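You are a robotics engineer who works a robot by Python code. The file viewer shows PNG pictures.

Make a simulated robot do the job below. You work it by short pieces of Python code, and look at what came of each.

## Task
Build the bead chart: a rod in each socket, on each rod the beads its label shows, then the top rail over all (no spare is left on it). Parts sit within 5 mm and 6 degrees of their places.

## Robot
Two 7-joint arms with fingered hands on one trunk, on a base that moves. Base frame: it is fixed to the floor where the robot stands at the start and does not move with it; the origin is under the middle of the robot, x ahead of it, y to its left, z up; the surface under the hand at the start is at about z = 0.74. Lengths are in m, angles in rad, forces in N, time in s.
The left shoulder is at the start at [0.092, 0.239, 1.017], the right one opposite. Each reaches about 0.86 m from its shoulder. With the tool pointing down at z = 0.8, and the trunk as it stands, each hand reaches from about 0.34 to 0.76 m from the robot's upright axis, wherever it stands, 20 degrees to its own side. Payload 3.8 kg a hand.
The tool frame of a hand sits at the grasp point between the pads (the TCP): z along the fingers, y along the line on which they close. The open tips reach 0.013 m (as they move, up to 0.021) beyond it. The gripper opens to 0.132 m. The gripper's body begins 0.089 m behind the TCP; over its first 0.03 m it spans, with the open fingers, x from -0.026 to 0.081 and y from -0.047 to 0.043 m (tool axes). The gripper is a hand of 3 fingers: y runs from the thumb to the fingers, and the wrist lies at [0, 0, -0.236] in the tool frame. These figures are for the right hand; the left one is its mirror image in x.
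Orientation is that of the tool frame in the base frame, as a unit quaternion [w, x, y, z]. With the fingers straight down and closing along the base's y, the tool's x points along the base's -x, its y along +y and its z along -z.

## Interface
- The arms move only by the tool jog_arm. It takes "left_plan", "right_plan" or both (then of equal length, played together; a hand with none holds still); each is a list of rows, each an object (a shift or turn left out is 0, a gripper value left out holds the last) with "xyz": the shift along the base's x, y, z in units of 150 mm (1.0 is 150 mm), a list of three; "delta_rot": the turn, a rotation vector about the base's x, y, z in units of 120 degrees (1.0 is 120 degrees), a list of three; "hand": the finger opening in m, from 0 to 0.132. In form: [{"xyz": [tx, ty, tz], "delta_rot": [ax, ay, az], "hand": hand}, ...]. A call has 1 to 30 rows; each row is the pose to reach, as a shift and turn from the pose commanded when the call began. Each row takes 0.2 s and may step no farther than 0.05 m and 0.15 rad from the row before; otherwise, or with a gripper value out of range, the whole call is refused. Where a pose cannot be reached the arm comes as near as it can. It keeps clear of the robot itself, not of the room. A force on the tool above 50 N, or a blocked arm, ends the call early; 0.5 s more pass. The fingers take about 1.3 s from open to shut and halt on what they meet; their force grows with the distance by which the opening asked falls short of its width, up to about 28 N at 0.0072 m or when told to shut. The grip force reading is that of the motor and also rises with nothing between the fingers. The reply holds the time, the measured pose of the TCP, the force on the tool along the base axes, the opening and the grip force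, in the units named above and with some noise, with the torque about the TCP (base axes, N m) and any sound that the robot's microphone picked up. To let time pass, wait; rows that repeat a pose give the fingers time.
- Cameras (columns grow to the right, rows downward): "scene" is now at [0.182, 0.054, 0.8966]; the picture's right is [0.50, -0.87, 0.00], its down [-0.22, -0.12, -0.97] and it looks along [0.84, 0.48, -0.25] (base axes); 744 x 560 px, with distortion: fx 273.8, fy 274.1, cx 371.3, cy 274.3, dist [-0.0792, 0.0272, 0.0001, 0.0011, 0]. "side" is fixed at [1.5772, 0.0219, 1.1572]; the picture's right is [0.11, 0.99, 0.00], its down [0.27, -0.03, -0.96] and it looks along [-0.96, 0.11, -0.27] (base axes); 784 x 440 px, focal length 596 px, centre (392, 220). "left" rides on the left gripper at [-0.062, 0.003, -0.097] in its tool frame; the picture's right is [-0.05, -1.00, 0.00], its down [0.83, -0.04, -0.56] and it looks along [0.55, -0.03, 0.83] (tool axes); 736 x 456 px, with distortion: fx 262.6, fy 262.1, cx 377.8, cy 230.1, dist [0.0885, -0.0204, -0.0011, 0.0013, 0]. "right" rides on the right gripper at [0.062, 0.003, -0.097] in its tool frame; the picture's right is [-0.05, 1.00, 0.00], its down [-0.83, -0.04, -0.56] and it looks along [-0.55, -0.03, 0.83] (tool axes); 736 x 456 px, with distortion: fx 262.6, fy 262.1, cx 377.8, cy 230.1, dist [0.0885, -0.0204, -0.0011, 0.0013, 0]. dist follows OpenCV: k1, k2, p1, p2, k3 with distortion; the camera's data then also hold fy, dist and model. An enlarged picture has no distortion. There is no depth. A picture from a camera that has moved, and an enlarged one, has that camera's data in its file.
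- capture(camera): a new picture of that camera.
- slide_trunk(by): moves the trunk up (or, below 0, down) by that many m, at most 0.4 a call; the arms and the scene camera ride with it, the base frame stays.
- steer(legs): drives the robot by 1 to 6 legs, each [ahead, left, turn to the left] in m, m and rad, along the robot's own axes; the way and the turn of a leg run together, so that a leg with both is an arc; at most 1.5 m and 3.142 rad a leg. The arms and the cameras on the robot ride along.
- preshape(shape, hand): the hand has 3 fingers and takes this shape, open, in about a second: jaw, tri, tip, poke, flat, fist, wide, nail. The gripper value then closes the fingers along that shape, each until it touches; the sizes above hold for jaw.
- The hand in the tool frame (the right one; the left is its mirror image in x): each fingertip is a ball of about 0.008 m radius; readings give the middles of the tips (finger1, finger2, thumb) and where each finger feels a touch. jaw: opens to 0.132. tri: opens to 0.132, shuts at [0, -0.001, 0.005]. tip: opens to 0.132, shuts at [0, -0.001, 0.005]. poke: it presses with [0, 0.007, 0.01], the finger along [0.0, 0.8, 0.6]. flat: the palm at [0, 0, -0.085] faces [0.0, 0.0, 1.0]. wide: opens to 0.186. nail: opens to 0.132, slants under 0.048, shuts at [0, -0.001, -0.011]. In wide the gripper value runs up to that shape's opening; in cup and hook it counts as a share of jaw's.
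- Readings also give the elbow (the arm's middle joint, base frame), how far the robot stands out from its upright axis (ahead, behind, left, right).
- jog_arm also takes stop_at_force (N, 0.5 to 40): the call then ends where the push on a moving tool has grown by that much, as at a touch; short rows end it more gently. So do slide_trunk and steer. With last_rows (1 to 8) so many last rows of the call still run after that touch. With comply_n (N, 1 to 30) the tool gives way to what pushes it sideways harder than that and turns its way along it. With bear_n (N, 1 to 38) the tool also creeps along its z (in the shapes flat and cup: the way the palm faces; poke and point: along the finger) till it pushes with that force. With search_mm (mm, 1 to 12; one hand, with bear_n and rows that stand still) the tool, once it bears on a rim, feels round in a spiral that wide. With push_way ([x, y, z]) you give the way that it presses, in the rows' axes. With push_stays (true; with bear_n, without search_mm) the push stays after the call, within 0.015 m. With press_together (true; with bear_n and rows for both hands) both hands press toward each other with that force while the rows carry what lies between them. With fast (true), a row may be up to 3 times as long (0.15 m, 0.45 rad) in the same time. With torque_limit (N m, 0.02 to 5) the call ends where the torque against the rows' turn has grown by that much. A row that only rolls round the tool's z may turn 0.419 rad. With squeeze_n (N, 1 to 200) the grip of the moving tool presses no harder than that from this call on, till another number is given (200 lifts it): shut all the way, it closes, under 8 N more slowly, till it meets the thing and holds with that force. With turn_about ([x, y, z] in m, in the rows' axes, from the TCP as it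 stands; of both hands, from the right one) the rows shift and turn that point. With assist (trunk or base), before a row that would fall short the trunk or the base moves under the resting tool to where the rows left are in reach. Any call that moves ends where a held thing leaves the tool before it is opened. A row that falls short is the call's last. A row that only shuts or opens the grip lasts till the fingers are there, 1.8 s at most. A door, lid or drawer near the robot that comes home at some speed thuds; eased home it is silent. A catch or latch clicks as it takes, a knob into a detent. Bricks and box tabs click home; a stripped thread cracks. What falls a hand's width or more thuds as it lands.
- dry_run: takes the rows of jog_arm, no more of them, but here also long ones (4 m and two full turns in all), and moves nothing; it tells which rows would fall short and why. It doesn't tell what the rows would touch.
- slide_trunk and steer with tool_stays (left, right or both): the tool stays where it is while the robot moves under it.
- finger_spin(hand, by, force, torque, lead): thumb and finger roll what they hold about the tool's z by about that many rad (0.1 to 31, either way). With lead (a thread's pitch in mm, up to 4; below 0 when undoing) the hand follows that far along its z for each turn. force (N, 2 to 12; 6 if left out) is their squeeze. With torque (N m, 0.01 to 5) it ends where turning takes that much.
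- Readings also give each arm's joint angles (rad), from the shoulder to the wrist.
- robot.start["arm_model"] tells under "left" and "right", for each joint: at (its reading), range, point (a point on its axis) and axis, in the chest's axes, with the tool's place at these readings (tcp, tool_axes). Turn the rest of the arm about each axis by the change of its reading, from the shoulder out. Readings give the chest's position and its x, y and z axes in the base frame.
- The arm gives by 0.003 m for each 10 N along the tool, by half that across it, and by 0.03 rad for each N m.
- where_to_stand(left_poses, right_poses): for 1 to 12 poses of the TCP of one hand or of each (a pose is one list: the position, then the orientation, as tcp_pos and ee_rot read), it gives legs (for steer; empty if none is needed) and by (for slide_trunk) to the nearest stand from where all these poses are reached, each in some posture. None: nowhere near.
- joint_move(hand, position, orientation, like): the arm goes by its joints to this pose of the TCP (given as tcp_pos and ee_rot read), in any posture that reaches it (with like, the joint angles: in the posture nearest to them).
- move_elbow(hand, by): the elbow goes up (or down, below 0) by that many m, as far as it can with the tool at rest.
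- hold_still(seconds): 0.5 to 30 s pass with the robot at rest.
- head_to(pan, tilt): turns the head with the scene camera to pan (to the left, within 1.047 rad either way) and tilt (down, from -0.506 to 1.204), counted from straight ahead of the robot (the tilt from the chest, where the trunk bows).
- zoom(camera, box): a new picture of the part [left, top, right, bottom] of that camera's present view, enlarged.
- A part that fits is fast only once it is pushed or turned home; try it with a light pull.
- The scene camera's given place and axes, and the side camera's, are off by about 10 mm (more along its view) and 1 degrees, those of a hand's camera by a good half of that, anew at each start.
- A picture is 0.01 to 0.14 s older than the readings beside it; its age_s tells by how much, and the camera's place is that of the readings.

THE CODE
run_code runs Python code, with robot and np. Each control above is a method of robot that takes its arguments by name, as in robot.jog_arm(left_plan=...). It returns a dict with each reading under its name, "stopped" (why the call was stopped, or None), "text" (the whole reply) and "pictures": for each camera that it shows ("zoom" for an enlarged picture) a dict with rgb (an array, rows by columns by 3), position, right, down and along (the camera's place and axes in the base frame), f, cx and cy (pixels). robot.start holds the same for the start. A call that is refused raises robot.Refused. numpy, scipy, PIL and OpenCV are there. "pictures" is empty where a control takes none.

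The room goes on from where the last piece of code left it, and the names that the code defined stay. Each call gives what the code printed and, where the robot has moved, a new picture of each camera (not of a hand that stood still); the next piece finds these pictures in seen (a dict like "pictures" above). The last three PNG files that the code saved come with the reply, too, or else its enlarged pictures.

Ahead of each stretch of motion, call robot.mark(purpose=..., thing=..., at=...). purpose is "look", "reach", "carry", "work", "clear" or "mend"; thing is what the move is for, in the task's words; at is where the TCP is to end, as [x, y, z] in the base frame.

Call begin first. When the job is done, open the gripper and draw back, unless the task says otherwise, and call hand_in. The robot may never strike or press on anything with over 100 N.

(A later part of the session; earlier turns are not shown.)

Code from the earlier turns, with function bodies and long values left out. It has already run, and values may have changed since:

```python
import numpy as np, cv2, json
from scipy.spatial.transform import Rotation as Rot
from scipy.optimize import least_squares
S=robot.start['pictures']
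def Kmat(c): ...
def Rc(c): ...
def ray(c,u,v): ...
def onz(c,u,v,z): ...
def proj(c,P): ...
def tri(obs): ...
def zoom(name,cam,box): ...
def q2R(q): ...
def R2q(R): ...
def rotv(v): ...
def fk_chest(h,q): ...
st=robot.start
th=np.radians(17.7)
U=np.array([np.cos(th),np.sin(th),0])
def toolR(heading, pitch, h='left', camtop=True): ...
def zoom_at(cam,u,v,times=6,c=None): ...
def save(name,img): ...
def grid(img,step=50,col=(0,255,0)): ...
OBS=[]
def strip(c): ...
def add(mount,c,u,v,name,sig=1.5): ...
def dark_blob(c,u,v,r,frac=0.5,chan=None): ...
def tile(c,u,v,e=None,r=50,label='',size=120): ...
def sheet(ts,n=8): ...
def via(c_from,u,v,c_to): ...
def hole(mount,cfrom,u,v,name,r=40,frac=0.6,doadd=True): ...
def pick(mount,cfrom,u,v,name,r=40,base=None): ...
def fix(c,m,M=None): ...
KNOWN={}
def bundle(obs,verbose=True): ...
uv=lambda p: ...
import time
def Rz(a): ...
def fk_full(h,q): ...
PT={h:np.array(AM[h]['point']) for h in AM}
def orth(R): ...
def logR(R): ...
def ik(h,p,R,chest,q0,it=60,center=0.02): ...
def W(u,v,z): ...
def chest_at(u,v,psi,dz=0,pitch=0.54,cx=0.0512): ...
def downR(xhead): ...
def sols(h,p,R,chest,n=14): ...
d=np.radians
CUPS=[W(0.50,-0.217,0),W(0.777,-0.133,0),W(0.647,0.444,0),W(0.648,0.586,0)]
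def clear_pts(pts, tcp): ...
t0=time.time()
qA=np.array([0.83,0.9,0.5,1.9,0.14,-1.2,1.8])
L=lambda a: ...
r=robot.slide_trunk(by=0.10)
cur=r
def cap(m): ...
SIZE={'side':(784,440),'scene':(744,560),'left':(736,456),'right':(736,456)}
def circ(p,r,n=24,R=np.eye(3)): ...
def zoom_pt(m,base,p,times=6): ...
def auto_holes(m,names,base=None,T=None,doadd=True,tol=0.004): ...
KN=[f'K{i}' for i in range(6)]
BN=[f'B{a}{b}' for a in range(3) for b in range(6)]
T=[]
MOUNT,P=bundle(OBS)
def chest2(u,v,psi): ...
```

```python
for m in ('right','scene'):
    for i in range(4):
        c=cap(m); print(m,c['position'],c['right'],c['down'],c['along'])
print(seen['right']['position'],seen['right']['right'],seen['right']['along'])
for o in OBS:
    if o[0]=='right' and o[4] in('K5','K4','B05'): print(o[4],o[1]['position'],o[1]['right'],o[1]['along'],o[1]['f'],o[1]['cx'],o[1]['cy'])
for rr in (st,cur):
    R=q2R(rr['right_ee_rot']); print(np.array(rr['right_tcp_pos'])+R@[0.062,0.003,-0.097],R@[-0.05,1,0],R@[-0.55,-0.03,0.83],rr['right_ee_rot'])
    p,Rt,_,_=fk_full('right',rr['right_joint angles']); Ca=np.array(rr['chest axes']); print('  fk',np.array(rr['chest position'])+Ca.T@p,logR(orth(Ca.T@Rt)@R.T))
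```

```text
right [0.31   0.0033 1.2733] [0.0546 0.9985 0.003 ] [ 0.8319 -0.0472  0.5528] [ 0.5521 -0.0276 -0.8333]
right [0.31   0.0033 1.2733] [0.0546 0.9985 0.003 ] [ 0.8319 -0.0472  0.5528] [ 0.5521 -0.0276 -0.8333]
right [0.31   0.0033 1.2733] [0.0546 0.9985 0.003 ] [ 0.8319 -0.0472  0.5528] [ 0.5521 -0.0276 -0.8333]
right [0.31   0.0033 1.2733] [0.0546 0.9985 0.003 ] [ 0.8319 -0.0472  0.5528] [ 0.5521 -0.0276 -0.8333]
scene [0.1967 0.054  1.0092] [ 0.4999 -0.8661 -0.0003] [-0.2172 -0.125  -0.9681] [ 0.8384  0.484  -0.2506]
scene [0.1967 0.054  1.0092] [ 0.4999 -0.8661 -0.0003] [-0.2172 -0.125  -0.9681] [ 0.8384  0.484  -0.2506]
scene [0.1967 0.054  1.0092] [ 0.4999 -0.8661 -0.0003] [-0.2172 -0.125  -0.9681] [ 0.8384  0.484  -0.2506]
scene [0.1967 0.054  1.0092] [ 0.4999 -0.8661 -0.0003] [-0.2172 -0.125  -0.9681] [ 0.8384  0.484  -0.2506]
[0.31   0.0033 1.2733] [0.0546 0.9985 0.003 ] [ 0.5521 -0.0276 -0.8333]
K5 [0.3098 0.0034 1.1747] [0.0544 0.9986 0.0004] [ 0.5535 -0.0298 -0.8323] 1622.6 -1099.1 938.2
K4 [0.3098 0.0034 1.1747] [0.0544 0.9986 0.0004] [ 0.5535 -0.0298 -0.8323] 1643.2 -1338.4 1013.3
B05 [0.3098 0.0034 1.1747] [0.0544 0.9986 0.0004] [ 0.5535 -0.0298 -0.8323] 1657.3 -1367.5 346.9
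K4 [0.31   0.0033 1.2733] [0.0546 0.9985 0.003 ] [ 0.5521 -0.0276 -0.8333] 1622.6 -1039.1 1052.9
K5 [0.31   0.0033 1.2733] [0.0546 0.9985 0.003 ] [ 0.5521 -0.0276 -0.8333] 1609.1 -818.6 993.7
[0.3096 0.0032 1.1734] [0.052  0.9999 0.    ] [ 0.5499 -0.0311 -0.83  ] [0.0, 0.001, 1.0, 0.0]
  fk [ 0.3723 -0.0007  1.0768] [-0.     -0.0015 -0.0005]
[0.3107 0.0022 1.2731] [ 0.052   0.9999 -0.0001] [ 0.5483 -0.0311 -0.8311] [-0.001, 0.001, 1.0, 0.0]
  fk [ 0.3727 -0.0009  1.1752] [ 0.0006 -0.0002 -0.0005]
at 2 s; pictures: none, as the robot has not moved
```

```python
def leg_to(u,v,psi,rr):
    x,y,h=rr['robot x, y, heading']; dp=Rz(-h)@(W(u,v,0)-[x,y,0]); t=psi-h
    if abs(t)<1e-4: return [float(dp[0]),float(dp[1]),0.0]
    Vm=np.array([[np.sin(t),-(1-np.cos(t))],[1-np.cos(t),np.sin(t)]])/t
    a=np.linalg.solve(Vm,dp[:2]); return [float(a[0]),float(a[1]),float(t)]
leg=leg_to(0.0,0.14,th+d(6),cur); print(leg,W(0,0.14,0))
robot.mark(purpose='reach',thing='rod',at=L(P['RT0']-[0,0,0.025]))
cur=robot.steer(legs=[leg]); print(cur['text'])
```

```text
[-0.017427325202887103, 0.14222891498533, 0.4146430327226561] [-0.0426  0.1334  0.    ]
t: 3.9
left_tcp_pos: [0.0682, 0.6535, 1.1681]
left_ee_rot: [0.0, -0.203, 0.979, 0.0]
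left_wrist_force: [0.2, -0.4, -0.1]
left_wrist_torque: [-0.03, -0.02, 0.0]
left_grip_width: 0.1319
left_grip_force: 0.0
left_shape: jaw
left_fingertips: [[-0.0119, 0.0736, 0.0049], [0.0127, 0.0738, 0.0047], [0.0001, -0.0749, 0.0041]]
left_joint angles: [1.183, 2.192, -0.342, 1.871, -0.897, 1.895, -1.164]
left_elbow: [-0.2079, 0.6311, 1.2925]
right_tcp_pos: [0.2958, 0.2849, 1.1765]
right_ee_rot: [-0.001, -0.2, 0.98, 0.001]
right_wrist_force: [0.4, -0.5, -0.2]
right_wrist_torque: [0.02, 0.03, 0.0]
right_grip_width: 0.132
right_grip_force: 0.0
right_shape: jaw
right_fingertips: [[0.0121, 0.0743, 0.0047], [-0.0117, 0.074, 0.0049], [0.0007, -0.0751, 0.0034]]
right_joint angles: [2.234, 0.677, -0.899, 1.634, 2.018, -2.011, 0.068]
right_elbow: [0.3911, 0.0381, 1.274]
trunk travel left (down, up): [-0.424, 0.058]
robot x, y, heading: [-0.0494, 0.1407, 0.408]
stands out: [0.444, 0.28, 0.592, 0.333]
chest position: [-0.0241, 0.1461, 1.1275]
chest axes: [[0.862, 0.371, -0.3454], [-0.3951, 0.9186, 0.0007], [0.3176, 0.1359, 0.9384]]
head pan, tilt: [0.524, 0.253]
at 4 s; pictures: scene, right, left, side
```

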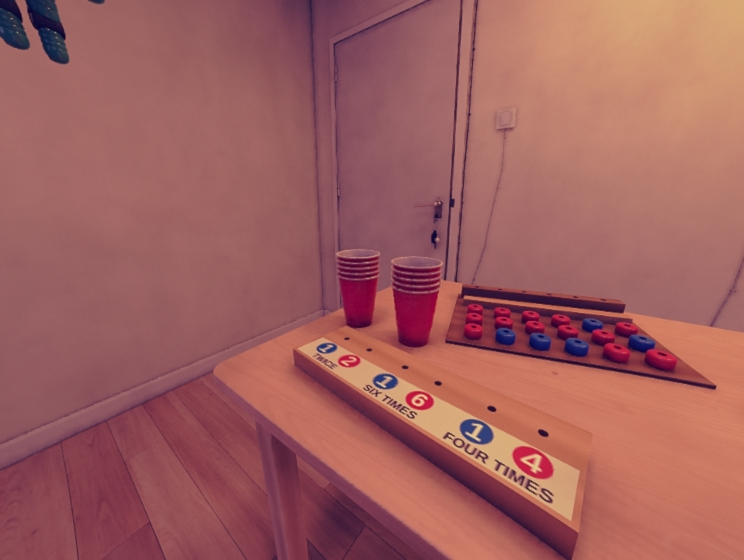

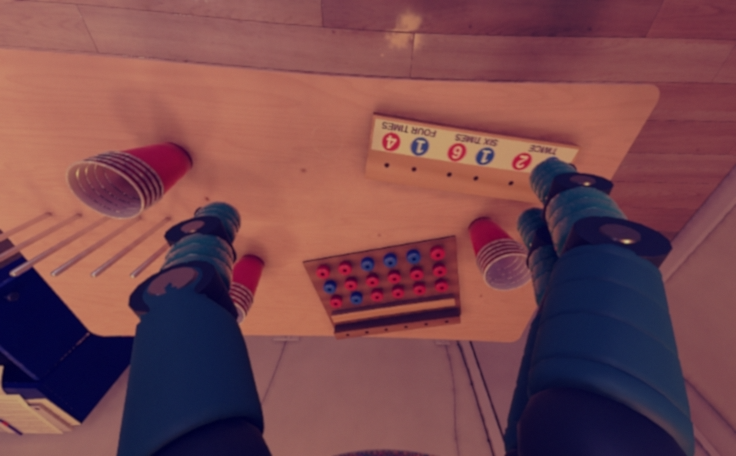

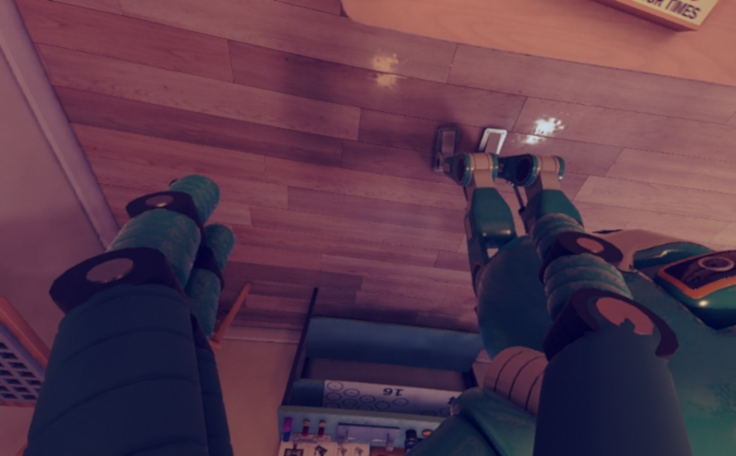

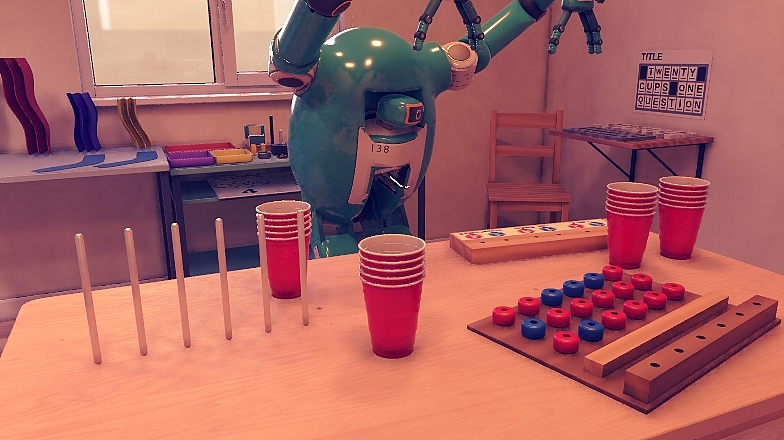

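```python
T=[]
for m in ('right','scene'):
    o=auto_holes(m,KN+BN,T=T,tol=0.005); print(m,list(o))
save('sheet',sheet(T,12))
from scipy.sparse import lil_matrix
def vkey(m,c): return (m,)+tuple(np.round(c['position'],4))+tuple(np.round(c['along'],4))
VIEW={}
def fix(c,m,M=None,view=True):
    dd=(MOUNT if M is None else M)[m]
    if view: dd=dd+VIEW.get(vkey(m,c),0)
    R=orth(Rc(c)); R2=R@rotv(dd[3:]); o=dict(c); o['position']=np.array(c['position'])+R@dd[:3]; o['right'],o['down'],o['along']=R2.T; return o
def bundle(obs,verbose=True):
    global VIEW
    names=sorted({o[4] for o in obs if o[4] not in KNOWN})
    key=lambda n:('R'+n[2:]) if n[:2] in('RT','RB') else n
    keys=sorted({key(n) for n in names})
    zname=lambda n:'zrt' if n[:2]=='RT' else 'ztab' if n[:2]=='RB' else 'zk' if n[0]=='K' else 'zb' if n[0]=='B' else 'z_'+n
    zs=sorted({zname(n) for n in names}); ms=list(MOUNT)
    views=sorted({vkey(o[0],o[1]) for o in obs})
    init={n:(P[n] if n in P else tri([(fix(o[1],o[0]),o[2],o[3]) for o in obs if o[4]==n])[0]) for n in names}
    x0=np.concatenate([MOUNT[m] for m in ms]+[VIEW.get(v,np.zeros(6)) for v in views]+[[init[n] for n in names if key(n)==k][0][:2] for k in keys]+[[[init[n] for n in names if zname(n)==z][0][2] for z in zs]])
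    o1=24; o2=o1+6*len(views); o3=o2+2*len(keys)
    Rs=np.array([orth(Rc(o[1])) for o in obs]); Os=np.array([o[1]['position'] for o in obs])
    Ds=np.array([Rs[i].T@ray(o[1],o[2],o[3])[1] for i,o in enumerate(obs)]); Ds/=Ds[:,2:]
    mi=np.array([ms.index(o[0]) for o in obs]); vi=np.array([views.index(vkey(o[0],o[1])) for o in obs])
    sg=np.array([np.hypot(o[5]/o[1]['f'],0.0004) for o in obs])*np.linalg.norm(Ds,axis=1)
    kn=np.array([o[4] in KNOWN for o in obs]); Pk=np.array([KNOWN.get(o[4],np.zeros(3)) for o in obs])
    ix=np.array([[0,0,0] if o[4] in KNOWN else [o2+2*keys.index(key(o[4])),o2+1+2*keys.index(key(o[4])),o3+zs.index(zname(o[4]))] for o in obs])
    sm=np.concatenate([np.array([.006,.006,.010,.01,.01,.01])*(0.6 if m in('left','right') else 1) for m in ms])
    sv=np.concatenate([np.array([.0006]*3+[.002]*3)*(1e-2 if v[0]=='side' else 1) for v in views])
    def res(x):
        D=x[:24].reshape(4,6)[mi]+x[o1:o2].reshape(-1,6)[vi]
        Pw=np.where(kn[:,None],Pk,x[ix]); q=np.einsum('nji,nj->ni',Rs,Pw-Os)-D[:,:3]; q=Rot.from_rotvec(-D[:,3:]).apply(q)
        return np.concatenate([((q[:,:2]/q[:,2:]-Ds[:,:2])/sg[:,None]).ravel(),x[:24]/sm,x[o1:o2]/sv])
    s=least_squares(res,x0,loss='soft_l1',f_scale=2.0,x_scale=0.003,max_nfev=25); x=s.x
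    M={m:x[6*i:6*i+6] for i,m in enumerate(ms)}; VIEW={v:x[o1+6*i:o1+6*i+6] for i,v in enumerate(views)}
    Pn=dict(P); Pn.update(KNOWN)
    for n in names: i=keys.index(key(n)); Pn[n]=np.array([x[o2+2*i],x[o2+2*i+1],x[o3+zs.index(zname(n))]])
    r=res(x)[:2*len(obs)].reshape(-1,2)
    if verbose:
        print('rms',np.sqrt((r**2).mean()).round(2),'worst',[(obs[i][0],obs[i][4],r[i].round(1)) for i in np.argsort(-np.abs(r).max(1))[:3]])
        sd=np.sqrt(np.diag(np.linalg.pinv(s.jac.T@s.jac)))
        for i,m in enumerate(M): print(m,(M[m]*1000).round(1),'+-',(sd[6*i:6*i+6]*1000).round(1))
        if verbose>1:
            for v in views: print(v[:4],(VIEW[v]*1000).round(1))
    return M,Pn
MOUNT,P=bundle(OBS,2)
for n in ('K0','K5','RT0','RB0','RT5','B00','B25'): print(n,P[n])
def pose(rr,h='right'): return np.array(rr[h+'_tcp_pos']),q2R(rr[h+'_ee_rot'])
def chest(rr): return np.array(rr['chest position']),orth(np.array(rr['chest axes']).T)
from scipy.interpolate import CubicSpline,PchipInterpolator
def path(ways,vmax=0.04,wmax=0.125,nmin=2,smooth=0.05):
    """ways: list of (p,R,grip); rounded polyline, eased in and out; returns list of (p,R,grip)"""
    ps=np.array([w[0] for w in ways]); N=len(ways)
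    seg=[max(np.linalg.norm(ps[i+1]-ps[i])/vmax,np.linalg.norm(logR(ways[i+1][1]@ways[i][1].T))/wmax,0.3) for i in range(N-1)]
    s=np.r_[0,np.cumsum(seg)]; tot=s[-1]
    qs=[Rot.from_matrix(w[1]).as_quat() for w in ways]
    for i in range(1,N):
        if qs[i]@qs[i-1]<0: qs[i]=-qs[i]
    fp=PchipInterpolator(s,ps); fq=PchipInterpolator(s,np.array(qs)); gs=[w[2] for w in ways]
    ss=np.linspace(0,tot,400); pp=fp(ss); RR=Rot.from_quat(fq(ss))
    ds=np.maximum(np.linalg.norm(np.diff(pp,axis=0),axis=1)/vmax,(RR[1:]*RR[:-1].inv()).magnitude()/wmax)+1e-7
    a=np.r_[0,np.cumsum(ds)]; A=a[-1]
    ramp=min(2.0,max(A,1.0)); n=max(int(np.ceil(A+ramp)),nmin); ramp=min(ramp,n/2)
    t=np.linspace(0,n,n*20+1); vel=np.minimum(1,np.minimum(t,n-t)/ramp); cum=np.r_[0,np.cumsum((vel[1:]+vel[:-1])/2)]; cum*=A/cum[-1]
    out=[]
    for k in range(1,n+1):
        sk=np.interp(cum[k*20],a,ss)
        out.append((fp(sk),Rot.from_quat(fq(sk)).as_matrix(),None if gs[0] is None else float(np.interp(sk,s,gs))))
    return out
def rows(pl,ref):
    out=[]
    for p,R,g in pl:
        r={'xyz':L((p-ref[0])/0.15),'delta_rot':L(logR(R@ref[1].T)/np.radians(120))}
        if g is not None: r['hand']=float(min(max(g,0),0.132))
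        out.append(r)
    return out
def simulate(pl,rr,h='right',center=0.003):
    q=np.array(rr[h+'_joint angles']); ch=chest(rr)
    for i,(p,R,g) in enumerate(pl):
        q,e,m,pts=ik(h,p,R,ch,q,it=14,center=center)
        if i%3==0 or i==len(pl)-1: print(i,uv(p).round(2),q.round(2),f'e{e*1000:.0f} m{m:.2f} c{clear_pts(pts,p):.2f}',uv(pts[3]).round(2))
p0,R0=pose(cur)
Rg=toolR(th+d(-10),d(28),'right'); pg=P['RT0']-[0,0,0.026]
ppre=pg-Rg[:,2]*0.07
Rmid=rotv(Rz(th-d(5))@[0,-d(25),0])@downR(th+d(-95))
pl=path([(p0,R0,0.132),(W(0.47,-0.08,1.09),Rmid,0.09),(ppre,Rg,0.045)])
print(len(pl)); simulate(pl,cur)
print(robot.dry_run(right_plan=rows(pl,(p0,R0))[:30])['text'])
```

```text
right ['K1', 'K2', 'K3', 'K4', 'K5', 'B00', 'B01', 'B02', 'B03', 'B04', 'B05', 'B10', 'B11', 'B12', 'B13', 'B14', 'B15', 'B20', 'B21', 'B22', 'B23', 'B24', 'B25']
scene ['K0', 'K1', 'K2', 'K3', 'K4', 'K5', 'B00', 'B01', 'B02', 'B03', 'B04', 'B05', 'B10', 'B11', 'B12', 'B13', 'B14', 'B15', 'B20', 'B21', 'B22', 'B23', 'B24', 'B25']
rms 0.19 worst [('side', 'RB5', array([ 1.3, -0.3])), ('side', 'RT5', array([-0.9,  0. ])), ('side', 'tip0right1', array([0.8, 0.2]))]
scene [ 5.2 -2.6  8.  -9.3 -7.7 -1.6] +- [1.4 1.3 1.3 2.1 2.3 1.5]
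side [ 3.   1.8  5.8  5.6 -5.1  6.2] +- [3.6 2.3 3.6 1.7 2.7 1.3]
left [-1.4 -2.   4.4 -0.3 -1.5  1.5] +- [2.  2.2 2.  5.  3.8 3.4]
right [-0.8  3.1 -4.1 -0.2 -1.4  4.2] +- [1.2 2.1 1.2 2.5 2.  2.3]
('left', np.float64(0.3702), np.float64(0.4318), np.float64(1.1648)) [-0.1  0.1 -0.4  0.5 -0.5 -0.8]
('left', np.float64(0.3714), np.float64(0.4324), np.float64(1.2631)) [ 0.1 -0.1  0.4 -0.6  0.4  0.9]
('right', np.float64(0.2374), np.float64(0.2626), np.float64(1.2746)) [ 0.3  0.2 -0.  -0.3  1.8  1.5]
('right', np.float64(0.3098), np.float64(0.0034), np.float64(1.1747)) [-0.   0.2 -0.2 -0.5  0.8  0.7]
('right', np.float64(0.31), np.float64(0.0033), np.float64(1.2733)) [-0.3 -0.2  0.2  0.7 -3.2 -1.8]
('scene', np.float64(0.113), np.float64(0.2648), np.float64(1.0096)) [-0.  -0.  -0.1 -0.3 -0.2 -0.1]
('scene', np.float64(0.182), np.float64(0.054), np.float64(0.8966)) [ 0.1  0.1  0.2 -0.1  0.1  0.1]
('scene', np.float64(0.1967), np.float64(0.054), np.float64(1.0092)) [-0.  -0.1 -0.1  0.1 -0.2 -0.1]
('side', np.float64(1.5772), np.float64(0.0219), np.float64(1.1572)) [ 0.  0.  0.  0. -0.  0.]
K0 [0.3456 0.6471 0.7746]
K5 [0.4026 0.3421 0.7746]
RT0 [ 0.6884 -0.0195  0.9301]
RB0 [ 0.6884 -0.0195  0.7402]
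RT5 [ 0.7773 -0.3057  0.9301]
B00 [0.7352 0.2903 0.7708]
B25 [0.675  0.6062 0.7708]
27
0 [0.37 0.18 1.18] [ 2.25  0.7  -0.93  1.65  2.03 -1.99  0.03] e0 m0.02 c0.33 [ 0.38 -0.09  1.28]
3 [0.39 0.11 1.16] [ 2.2   0.89 -0.93  1.85  1.98 -1.98 -0.34] e0 m0.03 c0.32 [ 0.38 -0.15  1.27]
6 [0.41 0.05 1.14] [ 2.13  1.11 -0.93  2.03  1.91 -1.93 -0.8 ] e0 m0.08 c0.31 [ 0.35 -0.22  1.26]
9 [ 0.44 -0.02  1.12] [ 2.01  1.36 -0.92  2.16  1.8  -1.84 -1.32] e0 m0.17 c0.31 [ 0.31 -0.29  1.24]
12 [ 0.47 -0.08  1.09] [ 1.85  1.58 -0.93  2.23  1.63 -1.67 -1.87] e0 m0.28 c0.28 [ 0.26 -0.34  1.23]
15 [ 0.51 -0.13  1.05] [ 1.7   1.71 -0.99  2.28  1.4  -1.48 -2.28] e0 m0.24 c0.22 [ 0.23 -0.37  1.22]
18 [ 0.53 -0.17  1.02] [ 1.56  1.78 -1.06  2.32  1.12 -1.3  -2.57] e0 m0.20 c0.17 [ 0.21 -0.38  1.21]
21 [ 0.56 -0.2   0.98] [ 1.42  1.8  -1.15  2.33  0.76 -1.14 -2.75] e0 m0.19 c0.12 [ 0.2  -0.38  1.2 ]
24 [ 0.58 -0.21  0.95] [ 1.29  1.77 -1.24  2.28  0.36 -1.03 -2.87] e0 m0.13 c0.07 [ 0.2  -0.38  1.19]
26 [ 0.59 -0.22  0.94] [ 1.26  1.75 -1.28  2.25  0.22 -1.   -2.9 ] e0 m0.10 c0.05 [ 0.21 -0.38  1.18]
every row is in reach
right fingertips at the last pose, as now bent (base frame): [[0.647, -0.099, 0.945], [0.636, -0.101, 0.924], [0.621, 0.047, 0.935]]
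at 4 s; pictures: scene, side, sheet.png
```

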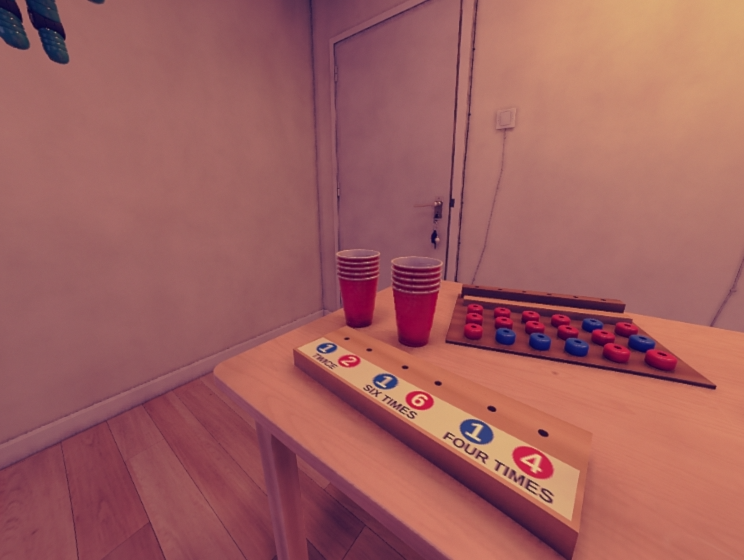

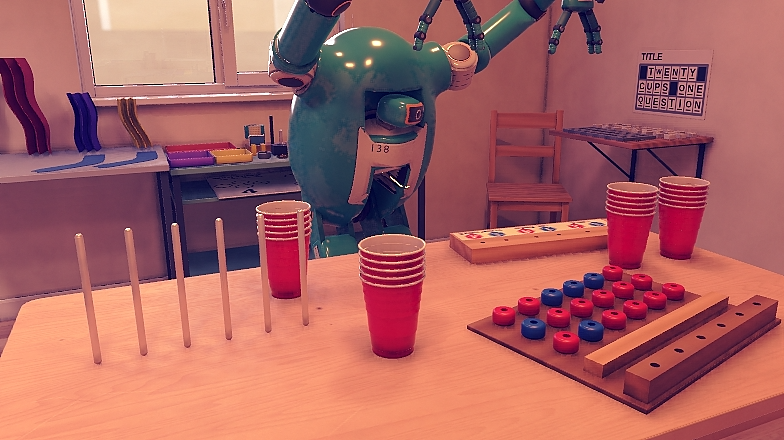

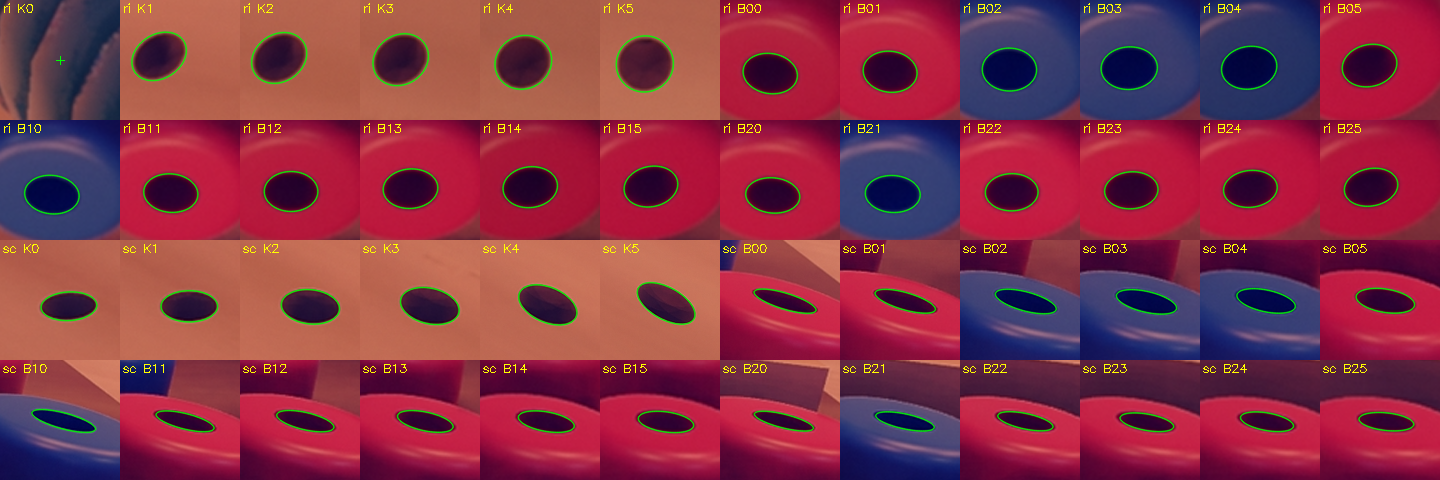

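```python
ch=chest(cur); qH=np.array([1.26,1.75,-1.28,2.25,0.22,-1.,-2.9]); qK=np.array([2.3,0.6,-1.6,2,0.1,-0.7,-2.4])
for nm,p,hs,q0 in [('R0',P['RT0']-[0,0,.03],(-25,-10,5,20),qH),('R3',P['RT3']-[0,0,.03],(-25,-10,5,20),qH),('R5',P['RT5']-[0,0,.03],(-25,-10,5,20),qH),('K5',P['K5']+[0,0,.15],(20,35,50,65),qK),('K0',P['K0']+[0,0,.15],(35,50,65,80),qK)]:
    for hd in hs:
        q,e,m,pts=ik('right',p,toolR(th+d(hd),d(28),'right'),ch,q0,it=40,center=0.03)
        print(nm,hd,f'e{e*1000:.0f} m{m:.2f} c{clear_pts(pts,p):.2f}',uv(pts[3]).round(2),q.round(2))
mid=(W(0.47,-0.08,1.09),Rmid,0.09)
def rr_(hd): return toolR(th+d(hd),d(28),'right')
seq=[mid,(ppre,Rg,0.045),(pg,Rg,0.045),(W(0.62,0.05,0.96),rr_(20),0.04),(P['K0']+[0,0,0.18],rr_(55),0.04),(P['K0']+[0,0,0.135],rr_(55),0.04),(W(0.5,0.05,1.0),rr_(20),0.04),(P['RT5']-[0,0,.03],rr_(-10),0.04),(W(0.62,-0.15,0.96),rr_(10),0.04),(P['K5']+[0,0,0.18],rr_(45),0.04),(P['K5']+[0,0,0.135],rr_(45),0.04)]
print(robot.dry_run(right_plan=rows(seq,(p0,R0)))['text'])
```

```text
R0 -25 e0 m0.27 c0.01 [ 0.29 -0.34  1.16] [ 1.62  1.46 -1.68  1.96  0.3  -1.21 -2.73]
R0 -10 e0 m0.20 c0.01 [ 0.26 -0.36  1.17] [ 1.55  1.59 -1.67  1.98  0.14 -0.87 -2.8 ]
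R0 5 e0 m0.26 c0.01 [ 0.23 -0.37  1.18] [ 1.57  1.68 -1.75  1.91 -0.08 -0.5  -2.74]
R0 20 e0 m0.75 c0.02 [ 0.22 -0.38  1.18] [ 1.45  1.71 -1.64  1.77 -0.86 -0.15 -2.12]
R3 -25 e0 m0.22 c0.07 [ 0.22 -0.38  1.17] [ 1.36  1.72 -1.54  1.7   0.22 -0.69 -2.78]
R3 -10 e0 m0.43 c0.09 [ 0.2  -0.39  1.18] [ 1.35  1.78 -1.61  1.62 -0.13 -0.33 -2.57]
R3 5 e0 m1.03 c0.12 [ 0.15 -0.4   1.09] [ 0.28  1.54 -0.2   1.42 -1.33  0.21 -1.84]
R3 20 e0 m0.52 c0.14 [ 0.17 -0.38  1.01] [ 0.41  1.21  0.2   1.15 -1.24  0.79 -2.48]
R5 -25 e0 m0.47 c0.14 [ 0.22 -0.38  1.18] [ 1.48  1.71 -1.83  1.32  0.02 -0.29 -2.53]
R5 -10 e0 m1.02 c0.14 [ 0.17 -0.4   1.1 ] [ 0.42  1.55 -0.36  1.14 -1.26  0.2  -1.8 ]
R5 5 e0 m0.46 c0.14 [ 0.19 -0.38  1.03] [ 0.53  1.26  0.15  0.81 -1.21  0.75 -2.54]
R5 20 e41 m0.01 c0.14 [ 0.24 -0.36  1.07] [ 0.87  1.36 -0.52  0.4  -0.52  1.05 -2.99]
K5 20 e0 m0.23 c0.17 [ 0.4  -0.06  1.24] [ 2.22  0.59 -2.03  2.28  0.39 -1.45 -2.38]
K5 35 e0 m0.19 c0.17 [ 0.4  -0.13  1.23] [ 2.17  0.79 -2.07  2.33  0.12 -1.18 -2.55]
K5 50 e0 m0.23 c0.17 [ 0.38 -0.17  1.24] [ 2.18  0.93 -2.15  2.29 -0.14 -0.82 -2.57]
K5 65 e0 m0.34 c0.17 [ 0.37 -0.2   1.24] [ 2.18  1.02 -2.19  2.17 -0.54 -0.45 -2.39]
K0 35 e0 m0.19 c0.14 [0.33 0.13 1.18] [ 2.24 -0.07 -1.92  1.14  0.71 -0.83 -2.82]
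K0 50 e0 m0.39 c0.12 [0.33 0.12 1.21] [ 2.35 -0.01 -2.14  1.23  0.47 -0.49 -2.52]
K0 65 e0 m0.37 c0.10 [0.35 0.1  1.21] [ 2.32  0.06 -2.19  1.2  -0.22 -0.25 -2.02]
K0 80 e0 m0.60 c0.08 [0.39 0.03 1.08] [ 1.8   0.2  -1.39  1.04 -1.47  0.34 -1.79]
right hand would fall short: row 7, 8, 9 (row 7: joint 4 at its end (1 is at the shoulder); short by 0.035 m and 0.052 rad; another posture of the arm reaches the last pose; with assist the robot looks for a place from which the rows are in reach)
right fingertips at the last pose, as now bent (base frame): [[0.473, 0.318, 0.918], [0.468, 0.307, 0.897], [0.338, 0.38, 0.908]]
at 4 s; pictures: scene, side
```

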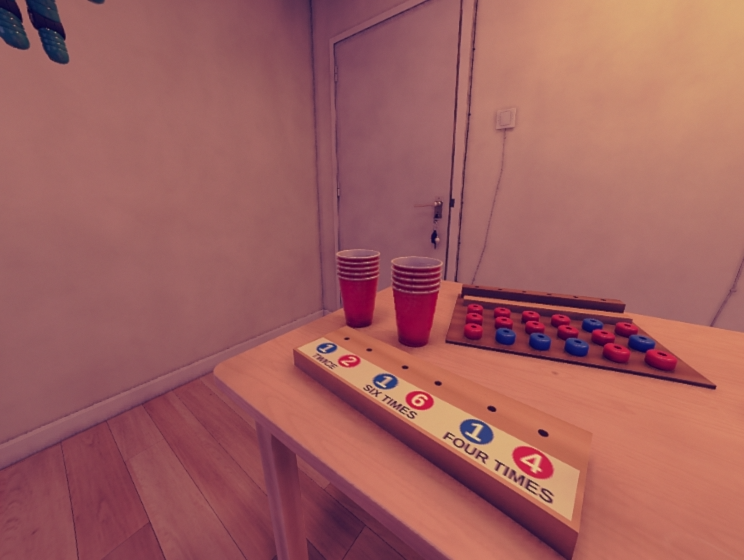

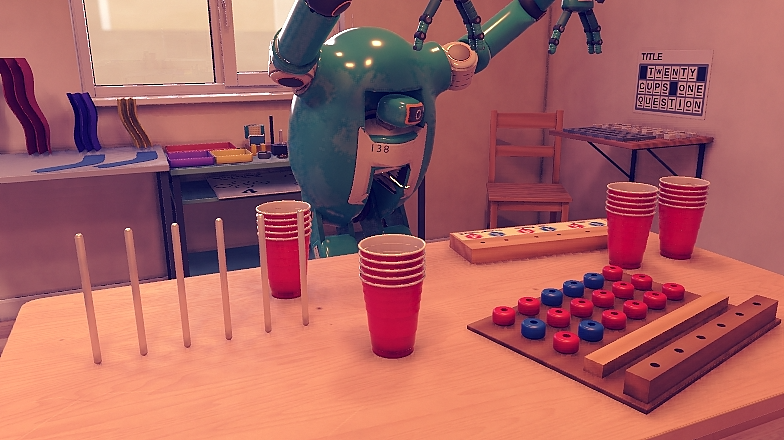

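```python
LOG=[]
def brief(r,h='right'):
    p,R=pose(r,h)
    print('t',r['t'],'stop',r['stopped'],'| p',p,'uv',uv(p).round(3),'F',r[h+'_wrist_force'],'T',r[h+'_wrist_torque'],'w',r[h+'_grip_width'],'gf',r[h+'_grip_force'],'| q',np.round(r[h+'_joint angles'],2),'el',uv(np.array(r[h+'_elbow'])).round(2))
CMD={}
def go(pl,h='right',ref=None,check=True,**kw):
    global cur
    for k in range(0,len(pl),30):
        rf=ref if (ref is not None and k==0) else CMD.get(h) or pose(cur,h)
        part=pl[k:k+30]; rw=rows(part,rf)
        if check:
            t=robot.dry_run(**{h+'_plan':rw})['text']
            if 'every row is in reach' not in t: raise RuntimeError(t)
        cur=robot.jog_arm(**{h+'_plan':rw},**kw); LOG.append({k_:v for k_,v in cur.items() if k_!='pictures'})
        CMD[h]=None if (cur['stopped'] or kw.get('bear_n') or kw.get('comply_n')) else (part[-1][0],part[-1][1])
        brief(cur,h)
        if cur['stopped']: break
    return cur
Rg=toolR(th+d(-20),d(28),'right'); pg=P['RT0']-[0,0,0.026]
ppre=pg-Rg[:,2]*0.06+[0,0,0.01]
Rmid=rotv(Rz(th-d(15))@[0,-d(28),0])@downR(th+d(-100))
pl=path([(p0,R0,0.132),(W(0.48,-0.06,1.08),Rmid,0.085),(ppre,Rg,0.036)])
print(len(pl)); simulate(pl,cur)
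robot.mark(purpose='reach',thing='rod',at=L(pg))
go(pl)
print(cur['text']); print('err',pose(cur)[0]-ppre,logR(pose(cur)[1]@Rg.T))
```

```text
26
0 [0.37 0.18 1.17] [ 2.25  0.7  -0.93  1.65  2.03 -1.99  0.03] e0 m0.02 c0.33 [ 0.38 -0.09  1.28]
3 [0.39 0.12 1.16] [ 2.21  0.87 -0.97  1.83  1.96 -1.98 -0.33] e0 m0.03 c0.32 [ 0.38 -0.15  1.28]
6 [0.42 0.06 1.14] [ 2.15  1.07 -0.99  2.02  1.86 -1.94 -0.77] e0 m0.07 c0.31 [ 0.36 -0.21  1.27]
9 [ 0.45 -0.01  1.11] [ 2.06  1.29 -1.02  2.16  1.71 -1.85 -1.25] e0 m0.16 c0.31 [ 0.33 -0.27  1.25]
12 [ 0.49 -0.07  1.07] [ 1.93  1.49 -1.08  2.25  1.49 -1.71 -1.74] e0 m0.26 c0.27 [ 0.29 -0.32  1.23]
15 [ 0.52 -0.12  1.04] [ 1.81  1.6  -1.16  2.29  1.23 -1.56 -2.13] e0 m0.22 c0.21 [ 0.26 -0.35  1.22]
18 [ 0.55 -0.16  1.  ] [ 1.7   1.65 -1.25  2.3   0.95 -1.44 -2.43] e0 m0.21 c0.15 [ 0.25 -0.36  1.21]
21 [ 0.58 -0.19  0.97] [ 1.6   1.65 -1.36  2.28  0.64 -1.34 -2.66] e0 m0.23 c0.10 [ 0.24 -0.36  1.19]
24 [ 0.6  -0.21  0.94] [ 1.52  1.62 -1.46  2.23  0.34 -1.27 -2.82] e0 m0.18 c0.06 [ 0.25 -0.36  1.18]
25 [ 0.6  -0.21  0.94] [ 1.51  1.62 -1.48  2.22  0.31 -1.26 -2.84] e0 m0.17 c0.06 [ 0.25 -0.36  1.17]
t 9.5 stop None | p [ 0.6357 -0.0164  0.9421] uv [ 0.601 -0.209  0.942] F [0.5, -0.6, -0.1] T [-0.03, 0.0, -0.03] w 0.0359 gf 0.0 | q [ 1.65  1.61 -1.65  2.21  0.3  -1.24 -2.79] el [ 0.26 -0.36  1.19]
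t: 9.5
left_tcp_pos: [0.0671, 0.6547, 1.1675]
left_ee_rot: [0.0, -0.203, 0.979, -0.001]
left_wrist_force: [-0.7, 0.0, -0.1]
left_wrist_torque: [-0.01, 0.01, 0.0]
left_grip_width: 0.1319
left_grip_force: 0.0
left_shape: jaw
left_fingertips: [[-0.0119, 0.0736, 0.0049], [0.0127, 0.0738, 0.0047], [0.0001, -0.0749, 0.0041]]
left_joint angles: [1.176, 2.189, -0.346, 1.874, -0.899, 1.887, -1.164]
left_elbow: [-0.212, 0.6325, 1.2934]
right_tcp_pos: [0.6357, -0.0164, 0.9421]
right_ee_rot: [0.01, 0.858, -0.017, 0.514]
right_wrist_force: [0.5, -0.6, -0.1]
right_wrist_torque: [-0.03, 0.0, -0.03]
right_grip_width: 0.0359
right_grip_force: 0.0
right_shape: jaw
right_fingertips: [[0.0116, 0.0261, 0.0046], [-0.0129, 0.0261, 0.0044], [-0.0003, -0.0267, 0.0028]]
right_joint angles: [1.649, 1.614, -1.653, 2.213, 0.304, -1.236, -2.787]
right_elbow: [0.3544, -0.2636, 1.1885]
right joints allow a turn about the tool's z of: [6.283, -0.175]
trunk travel left (down, up): [-0.424, 0.058]
robot x, y, heading: [-0.0495, 0.1411, 0.408]
stands out: [0.596, 0.28, 0.593, 0.603]
chest position: [-0.0251, 0.1477, 1.1289]
chest axes: [[0.864, 0.3721, -0.3391], [-0.3955, 0.9185, 0.0], [0.3115, 0.1341, 0.9407]]
head pan, tilt: [0.524, 0.253]
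err [ 0.0002  0.001  -0.0002] [0.0004 0.0026 0.0007]
at 9 s; pictures: scene, right, side
```

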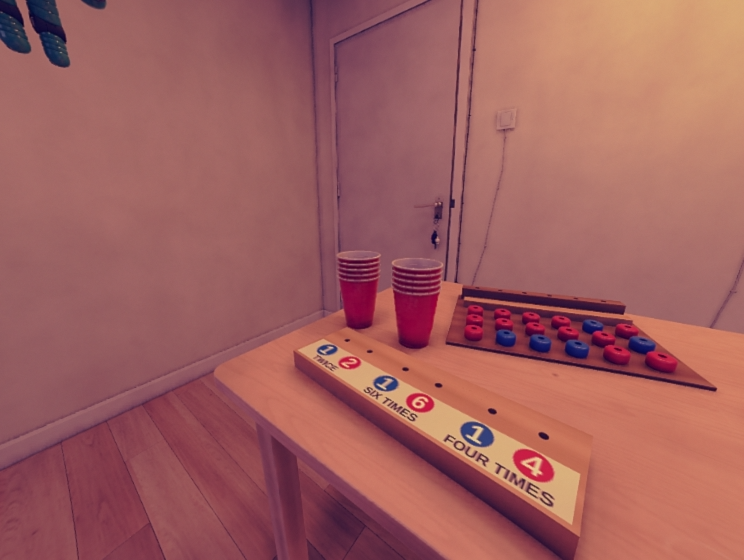

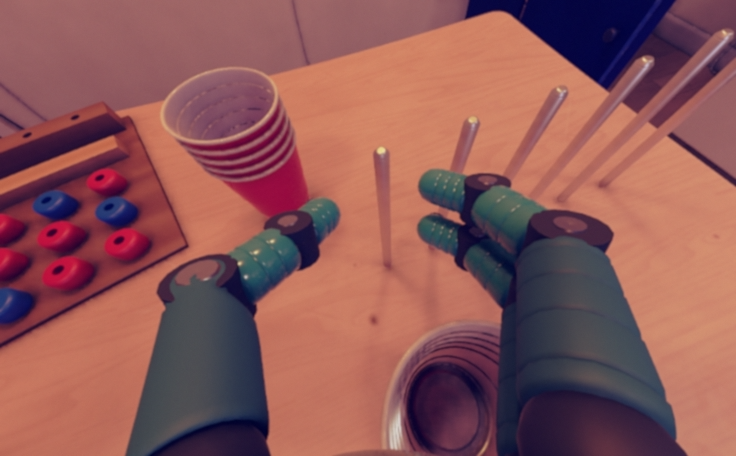

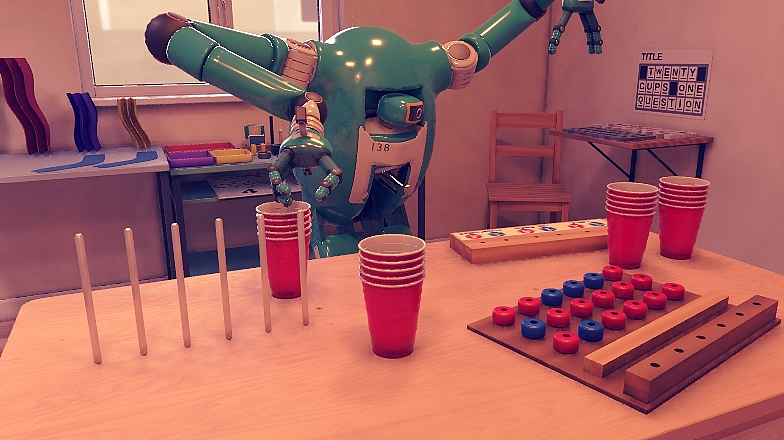

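```python
T=[];PK=[]
br=cap('right'); o=auto_holes('right',['B00','B01','B10','B11','B20','B21'],base=br,T=T,tol=0.005); print(list(o))
T=[]
def pickP(m,base,p,name,rm=0.010):
    z=zoom_pt(m,base,p)
    if z is None: return
    c,u,v=z; cf=fix(c,m); r=rm*c['f']/((p-cf['position'])@cf['along'])
    t=tile(c,u,v,None,r,f'{len(PK)} {m[:2]} {name}',size=200)
    for k in range(0,200,20): cv2.line(t,(k,195),(k,200),(255,255,255),1); cv2.line(t,(0,k),(5,k),(255,255,255),1)
    T.append(t); PK.append((m,strip(c),u,v,name,2*r/200)); return c,u,v,r
for i in range(6): pickP('right',br,P[f'RT{i}'],f'RT{i}')
for i in (0,4,5): pickP('right',br,P[f'RB{i}'],f'RB{i}')
pt,Rt=pose(cur); tips=pt+np.array(cur['right_fingertips'])@Rt.T
def sph(c,p,r):
    dv=p-c['position']; D=np.linalg.norm(dv); z=dv/D; x=np.cross(z,[0.3,0.2,1]); x/=np.linalg.norm(x)
    return proj(c,circ(p-z*r*r/D,r*np.sqrt(1-r*r/D/D),60,np.array([x,np.cross(z,x),z]).T))
for i in range(3):
    c,u,v,r=pickP('right',br,tips[i],f'tip{i}',0.014)
    pts=(sph(fix(c,'right'),tips[i],0.008)-[u,v])*100/r+100
    cv2.polylines(T[-1],[np.int32(pts*16)],True,(0,255,0),1,cv2.LINE_AA,4)
save('sheet',sheet(T,6))
z=robot.zoom(camera='side',box=[230,140,390,230])
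save('a',z['pictures']['zoom']['rgb'])
```

```text
['B00', 'B01', 'B11', 'B20', 'B21']
at 9 s; pictures: sheet.png, a.png
```

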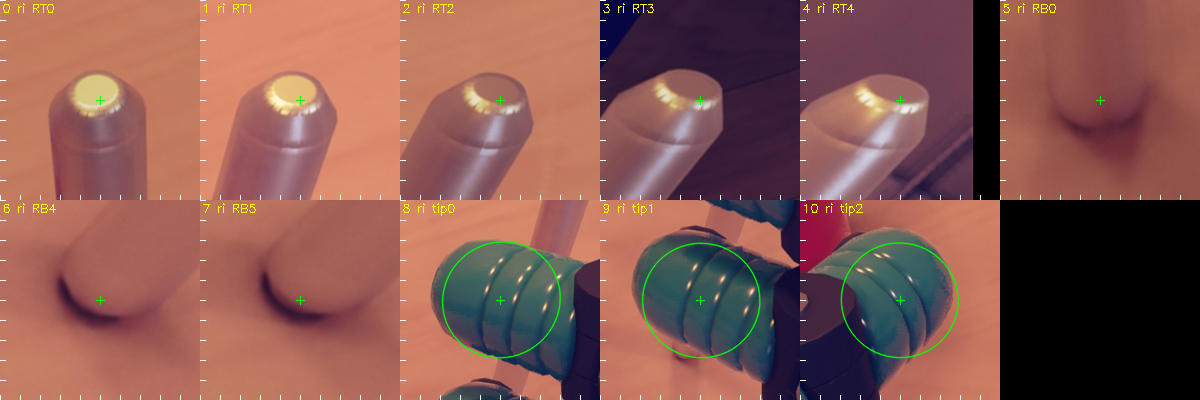

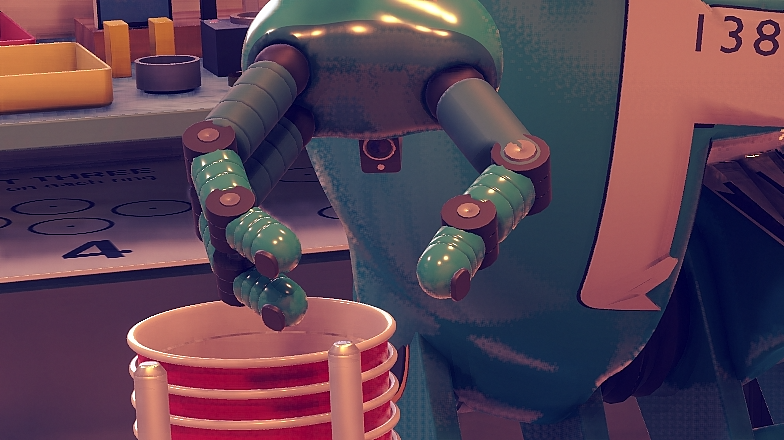

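```python
c=robot.zoom(camera='side',box=[215,85,445,215])['pictures']['zoom']; cf=fix(c,'side')
im=c['rgb'].copy()
for q_,col in (([0.062,0.003,-0.097],(255,255,0)),([-0.062,0.003,-0.097],(0,255,255)),([0,0,-0.089],(255,255,255)),([0,0,-0.236],(255,0,255))):
    u,v=proj(cf,pt+Rt@q_)[0]; cv2.drawMarker(im,(int(u),int(v)),col,cv2.MARKER_CROSS,8,1); print(q_,u,v)
save('a',im)
s0=S['side']['rgb'][0:110,265:355]; s1=S['side']['rgb'][0:110,470:560]
save('b',cv2.resize(np.hstack([s0,s1]),None,fx=5,fy=5,interpolation=cv2.INTER_CUBIC))
save('c',robot.zoom(camera='side',box=[250,90,381,164])['pictures']['zoom']['rgb'])
```

```text
[0.062, 0.003, -0.097] 293.1133257983569 142.84268735802385
[-0.062, 0.003, -0.097] 311.76745185454996 338.95501997024087
[0, 0, -0.089] 308.1674050445315 254.62303621572613
[0, 0, -0.236] 318.89228064841006 91.74850623929495
at 9 s; pictures: a.png, b.png, c.png
```

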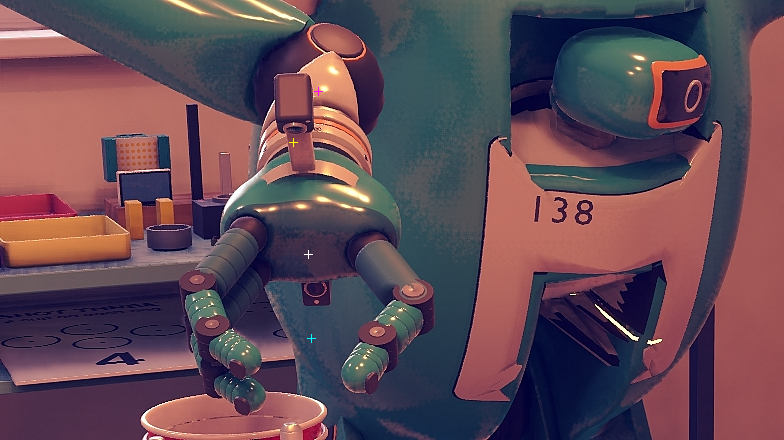

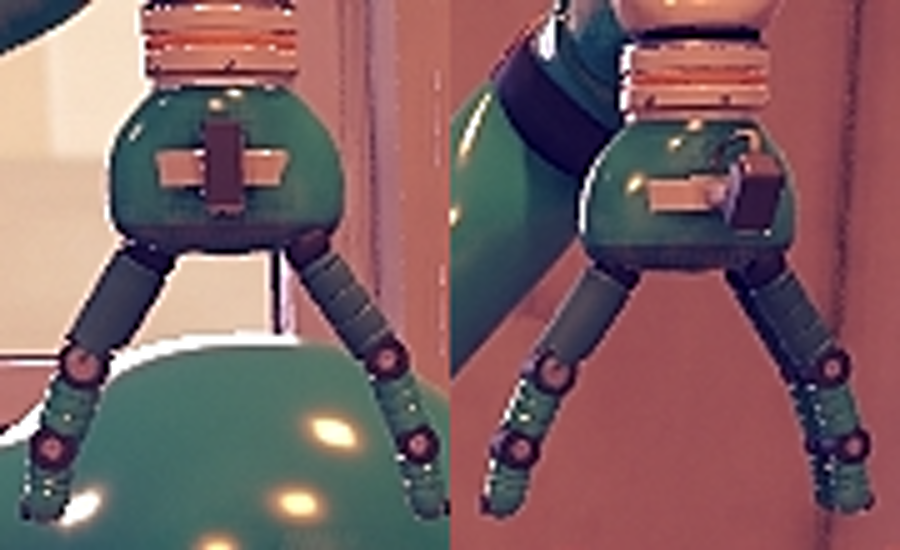

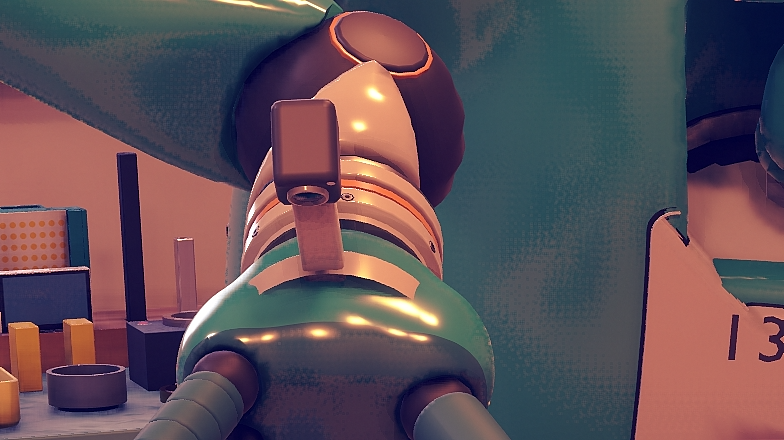

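```python
offs=[(-4,-9),(-6,-10),(-7,-12),(-11,-14),(-6,-10),(2,2),(5,-12),(7,-12),(-9,-4),(-8,-13),(-5,-11)]
for i,((m,c,u,v,n,k),(du,dv)) in enumerate(zip(PK,offs)):
    if n.startswith('tip'): KNOWN['tip1'+n]=tips[int(n[3])]; add(m,c,u+du*k,v+dv*k,'tip1'+n,10)
    else: add(m,c,u+du*k,v+dv*k,n,2 if 'T' in n else 5)
MOUNT,P=bundle(OBS,1)
for n in ('K0','K5','RT0','RB0','RT5','B00','B25'): print(n,P[n])
ch=chest(cur); qH=np.array(cur['right_joint angles']); PITCH=14
def rr_(hd,pit=None): return toolR(th+d(hd),d(PITCH if pit is None else pit),'right')
for nm,p,hs,q0 in [('R0',P['RT0']-[0,0,.02],(-35,-45),qH),('R1',P['RT1']-[0,0,.02],(-52,0,5),qH),('R2',P['RT2']-[0,0,.02],(-15,-25),qH),('R3',P['RT3']-[0,0,.02],(-30,-20),qH),('R5',P['RT5']-[0,0,.02],(-40,-30),qH),('K5',P['K5']+[0,0,.15],(35,50,60),qK),('K0',P['K0']+[0,0,.15],(35,45,55),qK)]:
    for hd in hs:
        q,e,m,pts=ik('right',p,rr_(hd),ch,q0,it=40,center=0.02)
        print(nm,hd,f'e{e*1000:.0f} m{m:.2f} c{clear_pts(pts,p):.3f}',uv(pts[3]).round(2),q.round(2))
```

```text
rms 0.22 worst [('side', 'RB5', array([ 1.2, -0.3])), ('side', 'RT5', array([-1. , -0.1])), ('scene', 'RB3', array([-1. ,  0.2]))]
scene [  5.1  -3.2   8.  -10.   -6.9  -1.2] +- [0.9 1.1 0.8 1.9 1.8 1.4]
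side [ 1.4  1.7  6.4  5.7 -3.8  6.5] +- [2.2 2.  2.3 1.5 2.  0.9]
left [-1.3 -2.   4.  -0.2 -1.8  2.1] +- [2.  2.  1.7 4.9 3.8 3.1]
right [-0.3  4.3 -4.6  1.7 -2.6  5.1] +- [0.5 0.7 1.  1.6 1.3 1.7]
K0 [0.346  0.647  0.7749]
K5 [0.4028 0.342  0.7749]
RT0 [ 0.6881 -0.0198  0.9304]
RB0 [ 0.6881 -0.0198  0.7406]
RT5 [ 0.7767 -0.306   0.9304]
B00 [0.7352 0.2898 0.771 ]
B25 [0.6752 0.6056 0.771 ]
R0 -35 e0 m0.45 c0.003 [ 0.32 -0.3   1.13] [ 1.58  1.29 -1.71  1.9   0.12 -1.56 -2.55]
R0 -45 e0 m0.32 c0.018 [ 0.35 -0.27  1.14] [ 1.68  1.18 -1.8   1.8   0.3  -1.69 -2.48]
R1 -52 e0 m0.35 c0.003 [ 0.34 -0.29  1.14] [ 1.63  1.23 -1.76  1.71  0.33 -1.65 -2.5 ]
R1 0 e0 m0.67 c0.002 [ 0.21 -0.38  1.16] [ 1.1   1.69 -1.38  1.84 -0.6  -0.65 -2.31]
R1 5 e0 m0.72 c0.008 [ 0.2  -0.39  1.16] [ 1.02  1.71 -1.31  1.79 -0.79 -0.55 -2.16]
R2 -15 e0 m0.57 c0.017 [ 0.21 -0.38  1.15] [ 1.15  1.68 -1.43  1.82 -0.34 -0.83 -2.43]
R2 -25 e0 m0.47 c0.005 [ 0.23 -0.37  1.15] [ 1.26  1.61 -1.49  1.84 -0.14 -1.04 -2.54]
R3 -30 e0 m0.50 c0.026 [ 0.23 -0.38  1.15] [ 1.22  1.64 -1.47  1.73 -0.12 -0.98 -2.5 ]
R3 -20 e0 m0.62 c0.052 [ 0.21 -0.38  1.16] [ 1.11  1.7  -1.41  1.7  -0.33 -0.77 -2.38]
R5 -40 e0 m0.54 c0.081 [ 0.23 -0.37  1.14] [ 1.21  1.62 -1.51  1.41 -0.04 -0.82 -2.46]
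R5 -30 e0 m0.72 c0.114 [ 0.21 -0.38  1.15] [ 1.1   1.67 -1.44  1.39 -0.3  -0.63 -2.28]
K5 35 e0 m0.20 c0.136 [ 0.41 -0.15  1.15] [ 1.9   0.79 -2.01  2.32 -0.26 -1.4  -2.59]
K5 50 e0 m0.24 c0.136 [ 0.39 -0.21  1.16] [ 1.84  0.99 -1.98  2.27 -0.5  -0.96 -2.6 ]
K5 60 e0 m0.31 c0.136 [ 0.37 -0.24  1.15] [ 1.8   1.08 -1.93  2.2  -0.71 -0.66 -2.5 ]
K0 35 e0 m0.32 c0.136 [0.34 0.12 1.14] [ 2.09 -0.08 -1.91  1.19  0.26 -1.03 -2.6 ]
K0 45 e0 m0.41 c0.125 [0.36 0.1  1.15] [ 2.1   0.01 -1.95  1.27  0.11 -0.87 -2.51]
K0 55 e0 m0.49 c0.111 [0.37 0.08 1.15] [ 2.09  0.09 -1.98  1.29 -0.12 -0.69 -2.39]
at 9 s; pictures: none, as the robot has not moved
```

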